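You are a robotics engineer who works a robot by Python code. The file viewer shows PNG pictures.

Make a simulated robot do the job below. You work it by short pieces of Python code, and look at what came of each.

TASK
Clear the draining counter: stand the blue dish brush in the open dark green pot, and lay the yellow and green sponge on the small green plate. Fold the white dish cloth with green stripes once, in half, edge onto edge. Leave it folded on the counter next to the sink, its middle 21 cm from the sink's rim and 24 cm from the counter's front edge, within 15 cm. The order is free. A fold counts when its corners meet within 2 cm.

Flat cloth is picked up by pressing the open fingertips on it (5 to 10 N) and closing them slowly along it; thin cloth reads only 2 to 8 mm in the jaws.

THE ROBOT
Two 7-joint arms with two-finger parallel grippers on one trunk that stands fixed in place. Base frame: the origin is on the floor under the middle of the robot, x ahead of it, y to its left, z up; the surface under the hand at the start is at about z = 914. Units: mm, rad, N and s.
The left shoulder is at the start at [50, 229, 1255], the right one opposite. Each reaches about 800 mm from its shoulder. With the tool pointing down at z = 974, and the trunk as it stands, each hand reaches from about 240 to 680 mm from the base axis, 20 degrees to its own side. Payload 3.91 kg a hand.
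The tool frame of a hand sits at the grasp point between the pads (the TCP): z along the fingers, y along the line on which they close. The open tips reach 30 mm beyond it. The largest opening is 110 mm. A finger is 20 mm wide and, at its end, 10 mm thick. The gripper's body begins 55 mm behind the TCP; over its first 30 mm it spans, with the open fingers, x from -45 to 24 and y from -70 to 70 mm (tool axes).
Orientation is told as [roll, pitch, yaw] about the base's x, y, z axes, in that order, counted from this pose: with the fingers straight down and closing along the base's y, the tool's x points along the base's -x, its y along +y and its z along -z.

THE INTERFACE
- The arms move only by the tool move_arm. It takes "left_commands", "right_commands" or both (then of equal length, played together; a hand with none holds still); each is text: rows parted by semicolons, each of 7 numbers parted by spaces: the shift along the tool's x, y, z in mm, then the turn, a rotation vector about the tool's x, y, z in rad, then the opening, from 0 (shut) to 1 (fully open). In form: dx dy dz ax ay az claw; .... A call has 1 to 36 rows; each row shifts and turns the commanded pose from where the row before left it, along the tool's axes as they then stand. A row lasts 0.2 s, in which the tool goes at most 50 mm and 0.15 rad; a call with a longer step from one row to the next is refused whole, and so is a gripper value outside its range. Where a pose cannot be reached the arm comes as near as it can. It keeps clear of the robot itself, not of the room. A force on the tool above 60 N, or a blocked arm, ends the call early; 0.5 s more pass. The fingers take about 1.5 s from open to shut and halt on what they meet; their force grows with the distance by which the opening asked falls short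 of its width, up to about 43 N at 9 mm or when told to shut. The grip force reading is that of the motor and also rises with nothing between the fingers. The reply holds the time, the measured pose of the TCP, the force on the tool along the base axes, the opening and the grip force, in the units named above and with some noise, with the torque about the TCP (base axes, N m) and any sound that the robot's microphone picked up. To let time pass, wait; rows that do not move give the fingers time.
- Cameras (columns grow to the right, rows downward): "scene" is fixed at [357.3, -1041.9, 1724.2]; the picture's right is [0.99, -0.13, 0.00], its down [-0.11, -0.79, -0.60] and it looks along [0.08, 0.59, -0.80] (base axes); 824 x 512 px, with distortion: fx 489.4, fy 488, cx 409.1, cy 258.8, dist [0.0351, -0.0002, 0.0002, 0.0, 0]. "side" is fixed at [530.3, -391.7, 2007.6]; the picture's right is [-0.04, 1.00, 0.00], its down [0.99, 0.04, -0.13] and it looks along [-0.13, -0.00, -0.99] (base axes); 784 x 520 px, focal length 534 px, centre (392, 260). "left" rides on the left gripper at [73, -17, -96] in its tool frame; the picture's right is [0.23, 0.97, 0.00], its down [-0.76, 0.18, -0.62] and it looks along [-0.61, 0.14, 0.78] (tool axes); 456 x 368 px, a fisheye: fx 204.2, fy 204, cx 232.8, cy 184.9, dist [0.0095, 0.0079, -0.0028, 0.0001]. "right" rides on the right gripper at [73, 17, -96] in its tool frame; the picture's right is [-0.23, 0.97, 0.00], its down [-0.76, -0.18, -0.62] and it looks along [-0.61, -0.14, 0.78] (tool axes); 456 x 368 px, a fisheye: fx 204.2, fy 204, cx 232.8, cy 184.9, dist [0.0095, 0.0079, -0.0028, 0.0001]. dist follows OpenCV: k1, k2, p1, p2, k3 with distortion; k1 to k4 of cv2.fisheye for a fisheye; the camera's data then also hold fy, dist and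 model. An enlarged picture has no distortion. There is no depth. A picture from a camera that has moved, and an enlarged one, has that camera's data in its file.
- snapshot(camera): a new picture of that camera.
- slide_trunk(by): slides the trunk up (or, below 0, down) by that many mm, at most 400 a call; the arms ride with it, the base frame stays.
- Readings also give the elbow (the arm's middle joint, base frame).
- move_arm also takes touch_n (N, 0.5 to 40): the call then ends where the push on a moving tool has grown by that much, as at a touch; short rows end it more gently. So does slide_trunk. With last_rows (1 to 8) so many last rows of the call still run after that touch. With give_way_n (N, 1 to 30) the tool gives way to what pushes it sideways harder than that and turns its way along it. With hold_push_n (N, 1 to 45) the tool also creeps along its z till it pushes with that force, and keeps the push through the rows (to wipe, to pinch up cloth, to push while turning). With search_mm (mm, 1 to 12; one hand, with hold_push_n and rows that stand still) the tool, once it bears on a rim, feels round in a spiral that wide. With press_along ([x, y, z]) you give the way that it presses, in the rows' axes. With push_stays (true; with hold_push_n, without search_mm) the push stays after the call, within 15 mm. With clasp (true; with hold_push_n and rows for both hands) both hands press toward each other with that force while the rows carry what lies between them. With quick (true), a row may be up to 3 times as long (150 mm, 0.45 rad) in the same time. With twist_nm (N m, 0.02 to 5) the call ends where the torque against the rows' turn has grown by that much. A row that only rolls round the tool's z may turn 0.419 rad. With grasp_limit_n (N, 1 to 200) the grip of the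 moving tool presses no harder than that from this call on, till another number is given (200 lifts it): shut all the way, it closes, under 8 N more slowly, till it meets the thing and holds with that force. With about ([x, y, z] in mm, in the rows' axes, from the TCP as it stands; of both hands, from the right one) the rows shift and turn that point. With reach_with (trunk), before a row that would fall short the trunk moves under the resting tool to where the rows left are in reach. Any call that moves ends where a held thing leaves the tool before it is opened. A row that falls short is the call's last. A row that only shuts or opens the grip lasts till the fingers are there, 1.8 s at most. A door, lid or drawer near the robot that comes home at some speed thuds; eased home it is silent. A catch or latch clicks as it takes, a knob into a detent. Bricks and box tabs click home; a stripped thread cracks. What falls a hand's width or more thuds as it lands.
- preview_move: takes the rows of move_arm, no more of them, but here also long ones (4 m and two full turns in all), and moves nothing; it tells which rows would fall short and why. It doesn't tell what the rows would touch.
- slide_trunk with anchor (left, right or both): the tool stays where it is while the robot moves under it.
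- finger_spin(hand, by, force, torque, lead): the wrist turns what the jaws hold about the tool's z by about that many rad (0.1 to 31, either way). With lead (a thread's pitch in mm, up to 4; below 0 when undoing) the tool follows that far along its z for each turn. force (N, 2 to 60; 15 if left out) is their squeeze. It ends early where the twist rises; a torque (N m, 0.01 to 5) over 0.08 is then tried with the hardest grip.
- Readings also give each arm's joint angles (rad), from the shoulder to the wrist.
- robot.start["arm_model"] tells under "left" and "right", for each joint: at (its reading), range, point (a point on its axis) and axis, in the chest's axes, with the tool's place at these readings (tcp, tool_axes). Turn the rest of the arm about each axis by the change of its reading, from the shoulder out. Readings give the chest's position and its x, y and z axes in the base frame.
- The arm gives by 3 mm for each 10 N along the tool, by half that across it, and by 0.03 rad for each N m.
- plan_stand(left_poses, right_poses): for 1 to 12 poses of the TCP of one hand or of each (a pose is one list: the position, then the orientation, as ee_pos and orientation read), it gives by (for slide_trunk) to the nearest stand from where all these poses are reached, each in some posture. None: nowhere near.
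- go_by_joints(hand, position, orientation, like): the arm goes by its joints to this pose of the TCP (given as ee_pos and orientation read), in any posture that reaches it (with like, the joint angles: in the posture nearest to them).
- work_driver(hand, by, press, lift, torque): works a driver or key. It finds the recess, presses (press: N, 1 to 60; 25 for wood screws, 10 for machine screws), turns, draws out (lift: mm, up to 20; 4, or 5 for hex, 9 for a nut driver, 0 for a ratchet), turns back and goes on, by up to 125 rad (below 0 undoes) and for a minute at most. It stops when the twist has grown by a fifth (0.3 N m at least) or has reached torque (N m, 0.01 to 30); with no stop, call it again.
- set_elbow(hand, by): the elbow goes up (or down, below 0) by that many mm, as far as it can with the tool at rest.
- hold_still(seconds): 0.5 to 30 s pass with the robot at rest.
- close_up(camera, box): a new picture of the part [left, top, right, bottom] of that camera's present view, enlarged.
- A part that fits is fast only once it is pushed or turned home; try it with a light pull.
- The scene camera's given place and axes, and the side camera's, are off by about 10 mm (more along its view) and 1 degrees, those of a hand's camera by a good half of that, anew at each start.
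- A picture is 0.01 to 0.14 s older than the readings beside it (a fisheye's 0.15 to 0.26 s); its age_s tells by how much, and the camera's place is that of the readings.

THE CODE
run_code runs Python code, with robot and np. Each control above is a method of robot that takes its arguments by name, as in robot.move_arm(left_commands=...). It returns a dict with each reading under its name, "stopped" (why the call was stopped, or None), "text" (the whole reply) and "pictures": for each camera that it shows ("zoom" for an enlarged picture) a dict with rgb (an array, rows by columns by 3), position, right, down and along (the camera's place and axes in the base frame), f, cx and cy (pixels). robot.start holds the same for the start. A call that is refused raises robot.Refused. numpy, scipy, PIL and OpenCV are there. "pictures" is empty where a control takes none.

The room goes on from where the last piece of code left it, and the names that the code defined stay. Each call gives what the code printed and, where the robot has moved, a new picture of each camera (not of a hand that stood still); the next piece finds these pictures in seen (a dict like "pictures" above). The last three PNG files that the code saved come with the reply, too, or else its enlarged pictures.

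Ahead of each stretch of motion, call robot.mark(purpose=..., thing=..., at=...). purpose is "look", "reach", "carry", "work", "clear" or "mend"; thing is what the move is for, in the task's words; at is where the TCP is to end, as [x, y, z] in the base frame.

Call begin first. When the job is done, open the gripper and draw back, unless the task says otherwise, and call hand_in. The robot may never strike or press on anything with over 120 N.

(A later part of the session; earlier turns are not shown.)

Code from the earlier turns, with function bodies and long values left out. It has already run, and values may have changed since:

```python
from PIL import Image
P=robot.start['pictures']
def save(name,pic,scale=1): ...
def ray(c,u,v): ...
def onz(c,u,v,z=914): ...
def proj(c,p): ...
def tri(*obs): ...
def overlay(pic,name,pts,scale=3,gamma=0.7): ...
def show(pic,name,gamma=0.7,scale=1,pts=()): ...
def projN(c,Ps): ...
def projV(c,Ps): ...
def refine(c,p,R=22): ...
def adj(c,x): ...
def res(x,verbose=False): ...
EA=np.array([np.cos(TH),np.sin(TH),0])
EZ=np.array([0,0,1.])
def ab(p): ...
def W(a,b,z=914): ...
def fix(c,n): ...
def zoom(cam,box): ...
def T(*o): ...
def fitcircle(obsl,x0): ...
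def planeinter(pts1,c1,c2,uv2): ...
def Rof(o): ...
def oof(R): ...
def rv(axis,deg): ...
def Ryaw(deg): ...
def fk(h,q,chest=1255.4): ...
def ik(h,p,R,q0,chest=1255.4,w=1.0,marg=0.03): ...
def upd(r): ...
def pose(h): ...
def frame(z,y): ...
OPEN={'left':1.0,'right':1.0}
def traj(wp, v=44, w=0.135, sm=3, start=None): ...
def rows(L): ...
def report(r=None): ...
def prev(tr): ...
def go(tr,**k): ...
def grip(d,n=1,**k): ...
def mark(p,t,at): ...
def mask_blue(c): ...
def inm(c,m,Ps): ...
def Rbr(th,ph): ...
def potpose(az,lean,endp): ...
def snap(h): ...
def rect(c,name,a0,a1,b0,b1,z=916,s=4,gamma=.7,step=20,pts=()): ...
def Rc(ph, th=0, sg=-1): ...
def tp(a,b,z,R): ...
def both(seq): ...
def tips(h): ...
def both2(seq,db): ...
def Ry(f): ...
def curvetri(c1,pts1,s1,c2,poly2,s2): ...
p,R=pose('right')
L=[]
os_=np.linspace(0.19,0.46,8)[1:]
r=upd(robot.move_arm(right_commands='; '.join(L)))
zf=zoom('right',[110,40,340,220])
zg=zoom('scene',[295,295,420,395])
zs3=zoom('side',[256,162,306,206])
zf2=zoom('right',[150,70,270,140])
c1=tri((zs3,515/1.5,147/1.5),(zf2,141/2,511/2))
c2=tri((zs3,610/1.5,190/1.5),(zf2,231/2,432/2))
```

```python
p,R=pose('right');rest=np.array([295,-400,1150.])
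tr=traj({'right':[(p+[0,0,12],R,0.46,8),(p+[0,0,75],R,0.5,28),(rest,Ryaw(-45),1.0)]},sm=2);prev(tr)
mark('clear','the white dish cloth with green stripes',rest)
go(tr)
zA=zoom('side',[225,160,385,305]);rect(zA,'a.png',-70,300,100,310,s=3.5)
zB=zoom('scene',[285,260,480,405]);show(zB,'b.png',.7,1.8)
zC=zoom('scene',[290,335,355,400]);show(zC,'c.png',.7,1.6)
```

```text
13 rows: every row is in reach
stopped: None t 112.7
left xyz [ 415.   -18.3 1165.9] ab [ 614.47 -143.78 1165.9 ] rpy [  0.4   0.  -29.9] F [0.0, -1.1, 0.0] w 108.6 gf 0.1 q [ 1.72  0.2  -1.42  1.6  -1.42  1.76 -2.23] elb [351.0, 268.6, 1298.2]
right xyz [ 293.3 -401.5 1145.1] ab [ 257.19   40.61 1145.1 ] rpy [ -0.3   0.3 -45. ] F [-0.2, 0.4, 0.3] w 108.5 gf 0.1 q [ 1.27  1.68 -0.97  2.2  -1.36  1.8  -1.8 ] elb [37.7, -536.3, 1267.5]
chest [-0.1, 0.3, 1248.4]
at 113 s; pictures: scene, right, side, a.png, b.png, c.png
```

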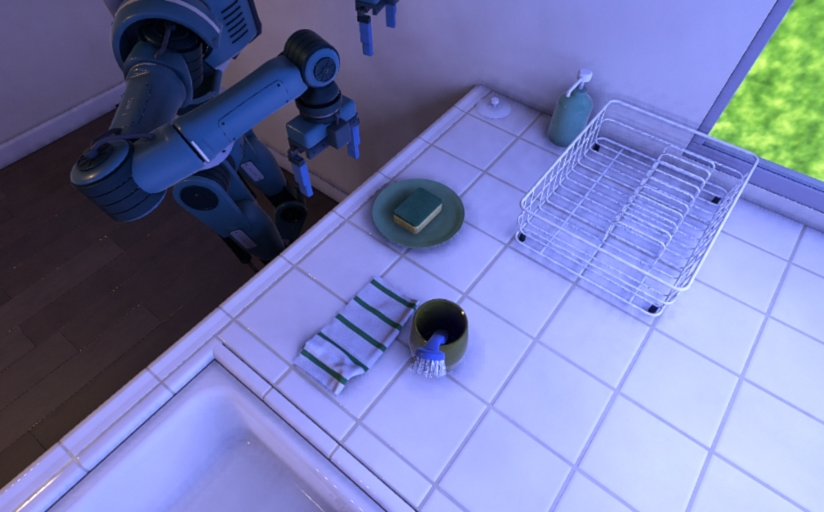

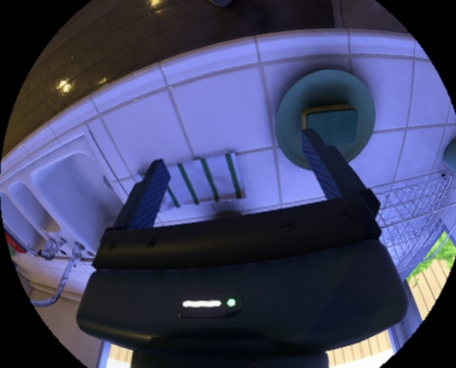

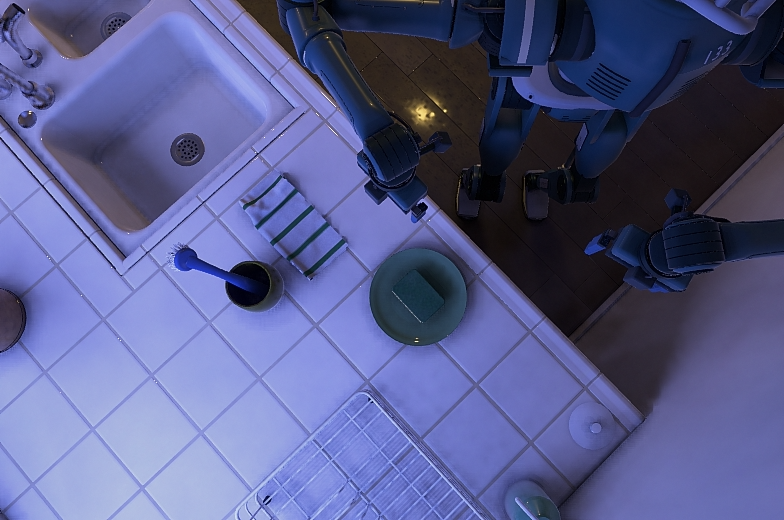

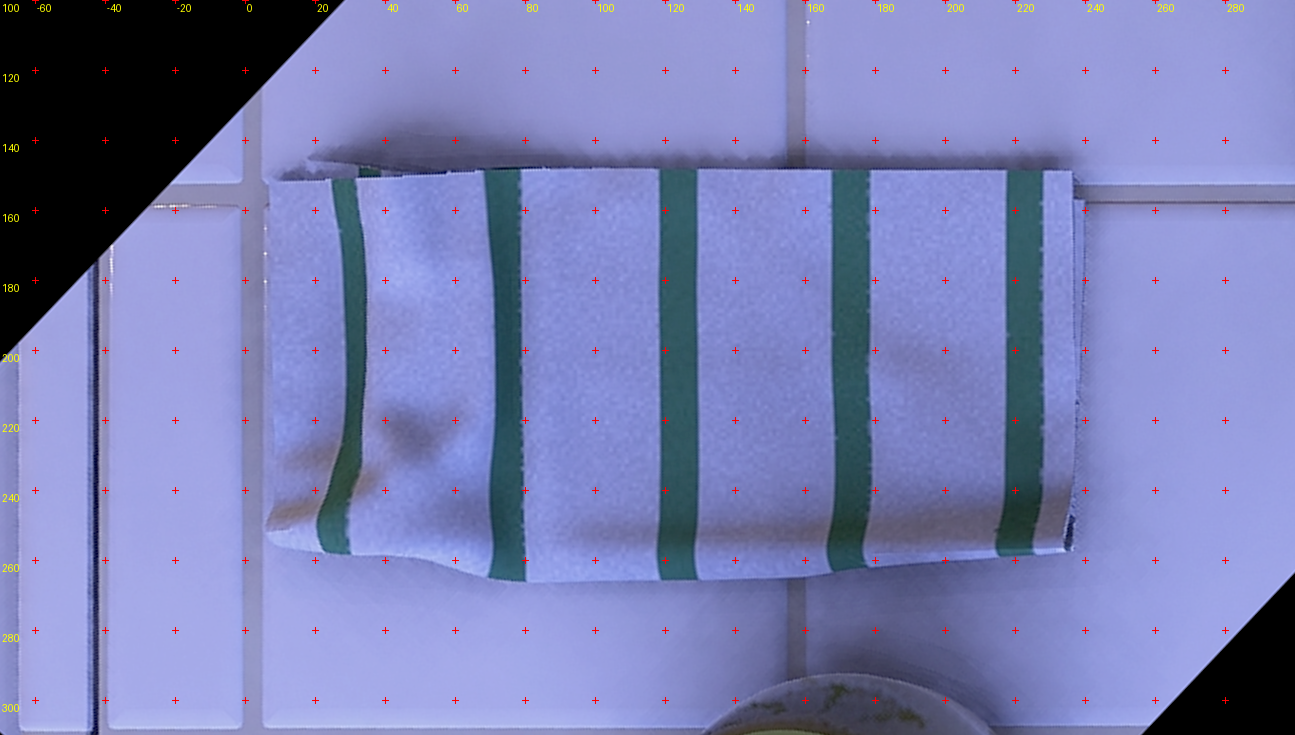

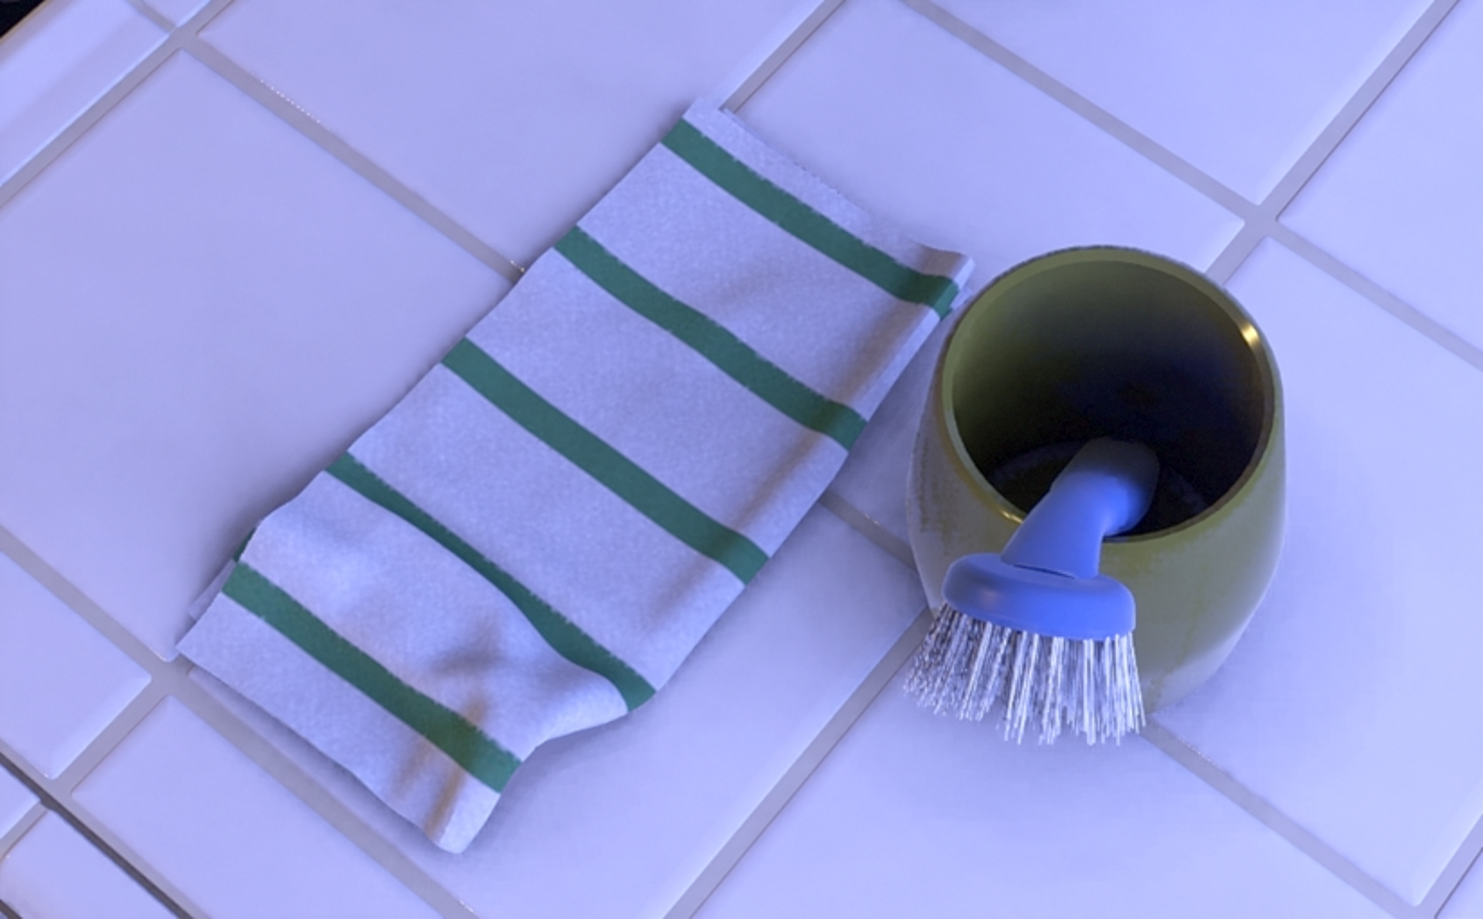

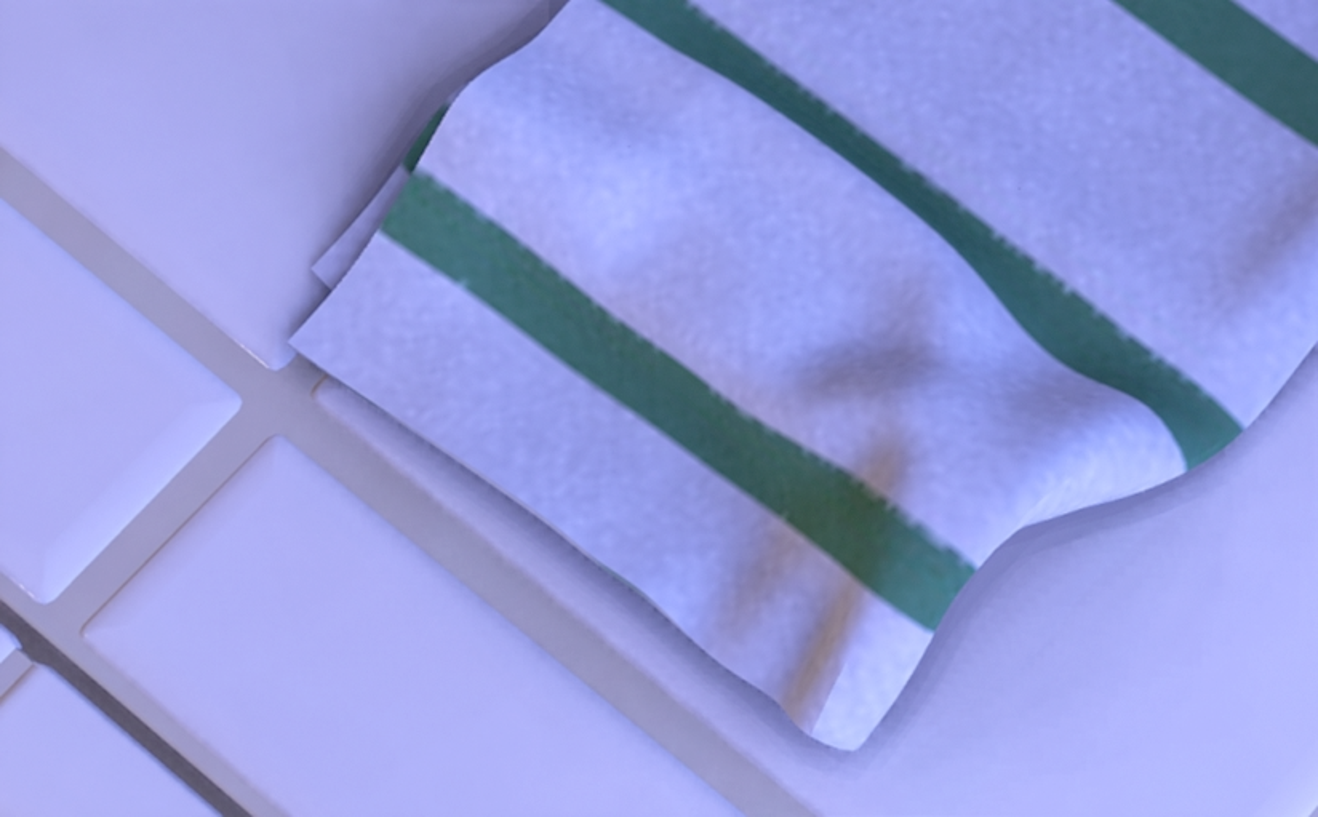

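```python
zD=zoom('side',[256,162,306,206]);show(zD,'a.png',.6,1.5)
zE=zoom('side',[325,228,365,262]);show(zE,'b.png',.6,1.5)
for (u,v),g in(((289,342),W(6,151.5,916)),((311,268),W(18,145.5,916))):
    p,e=tri((zC,u/1.6,v/1.6),(zD,*proj(zD,g)));print('near corner',ab(p),e)
print('wave',T((zB,521/1.8,762/1.8),(zA,*proj(zA,W(30,258,916)))),T((zB,238/1.8,561/1.8),(zA,*proj(zA,W(31.5,151,916)))))
mid=np.array([(7+238)/2,(148+262)/2]);print('from rim',mid[0]+44,mid[0]+65,'from front edge',mid[1]+43)
now=robot.snapshot(camera='side')['pictures']['side']['rgb'].astype(float);d=np.abs(now-P['side']['rgb']).mean(2)
now2=robot.snapshot(camera='scene')['pictures']['scene']['rgb'].astype(float);d2=np.abs(now2-P['scene']['rgb']).mean(2)
Image.fromarray(np.clip(np.hstack([d[:512],d2])*4,0,255).astype(np.uint8)).save('c.png')
```

```text
near corner [  6.59 151.73 916.92] [0.37968403178104626, 0.3796840317810973]
near corner [ 17.24 145.22 914.27] [0.12357756332659936, 0.12357756332664603]
wave ('xyz', array([ 290.99, -710.05,  935.14]), 'ab', array([ 37.07, 256.85, 935.14]), 0.1) ('xyz', array([ 214.37, -637.07,  925.09]), 'ab', array([ 34.64, 151.06, 925.09]), 0.2)
from rim 166.5 187.5 from front edge 248.0
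at 113 s; pictures: a.png, b.png, c.png
```

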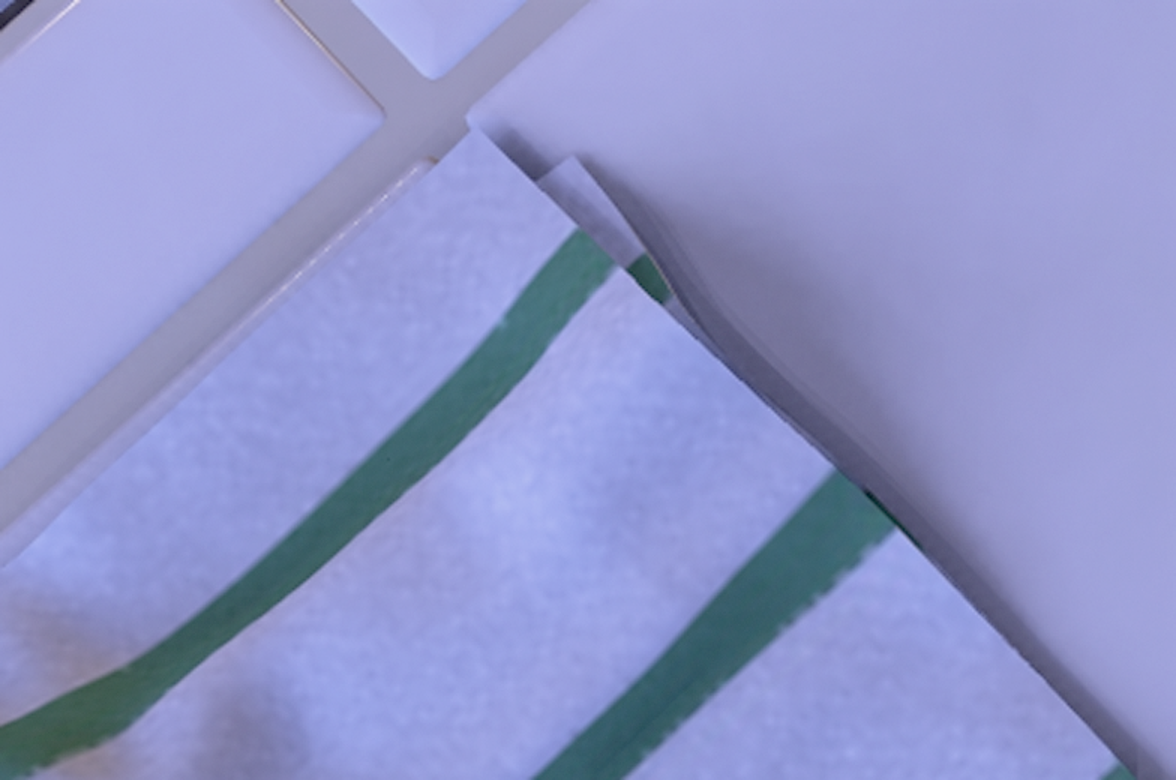

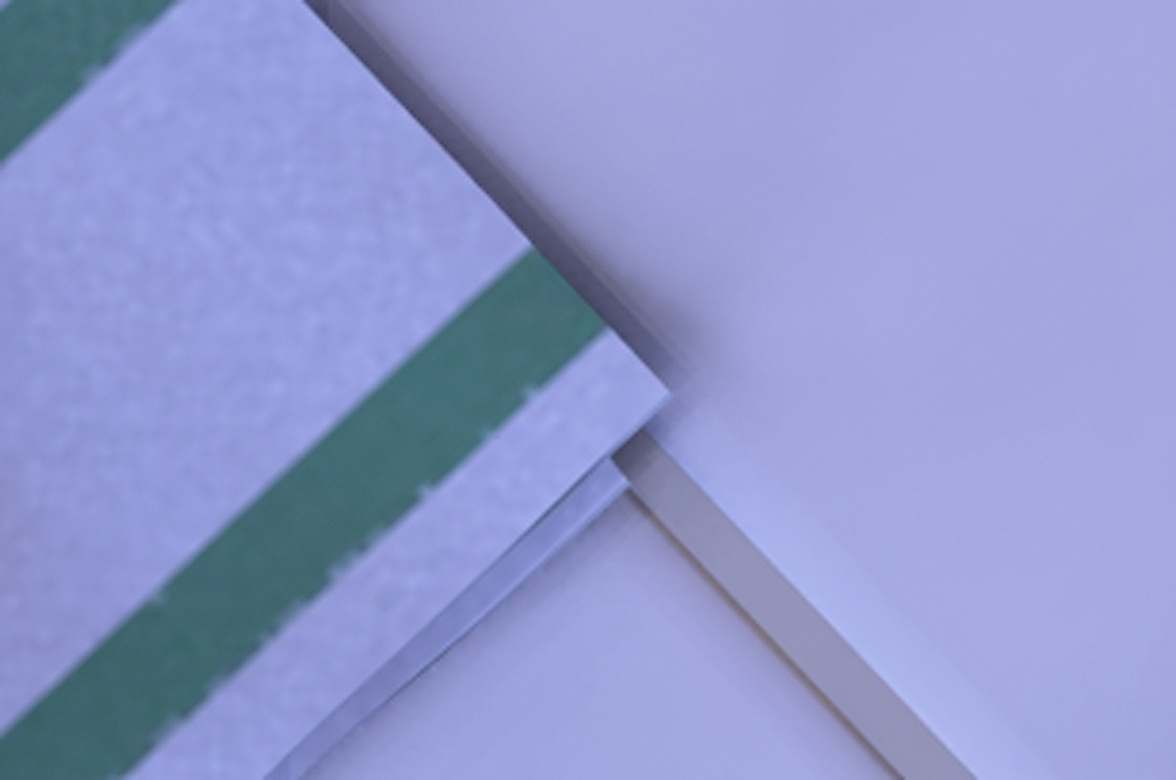

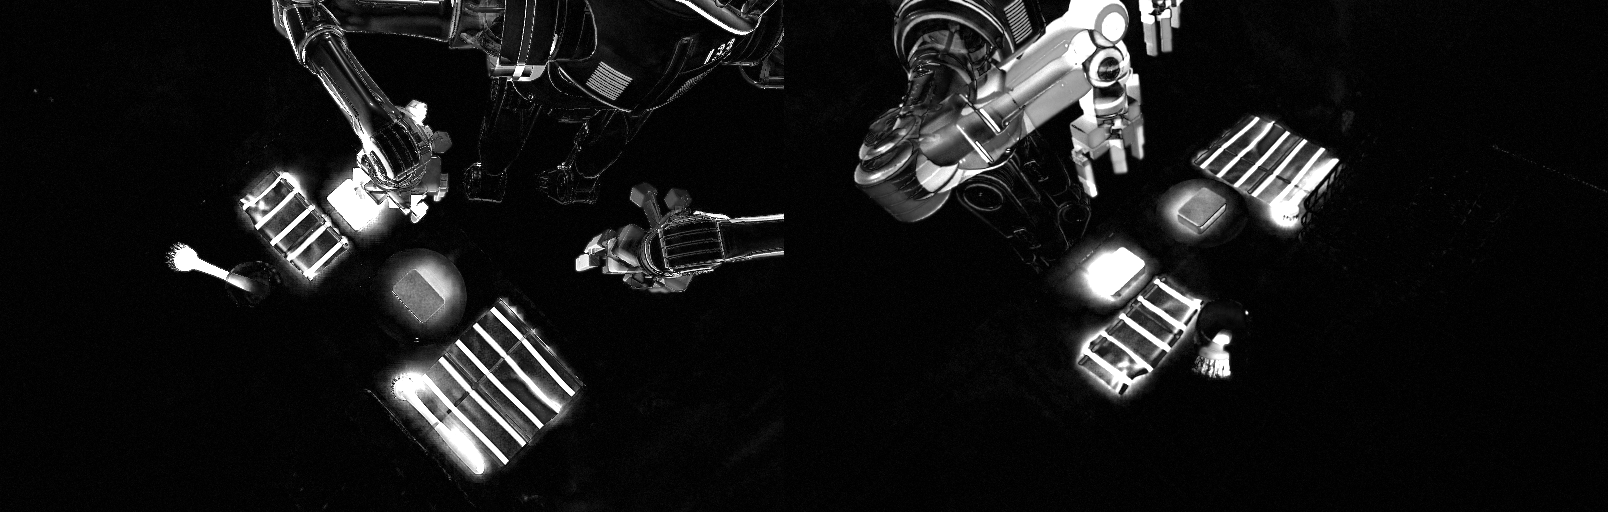

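Request:
hand_in()

```text
Handed in.
```

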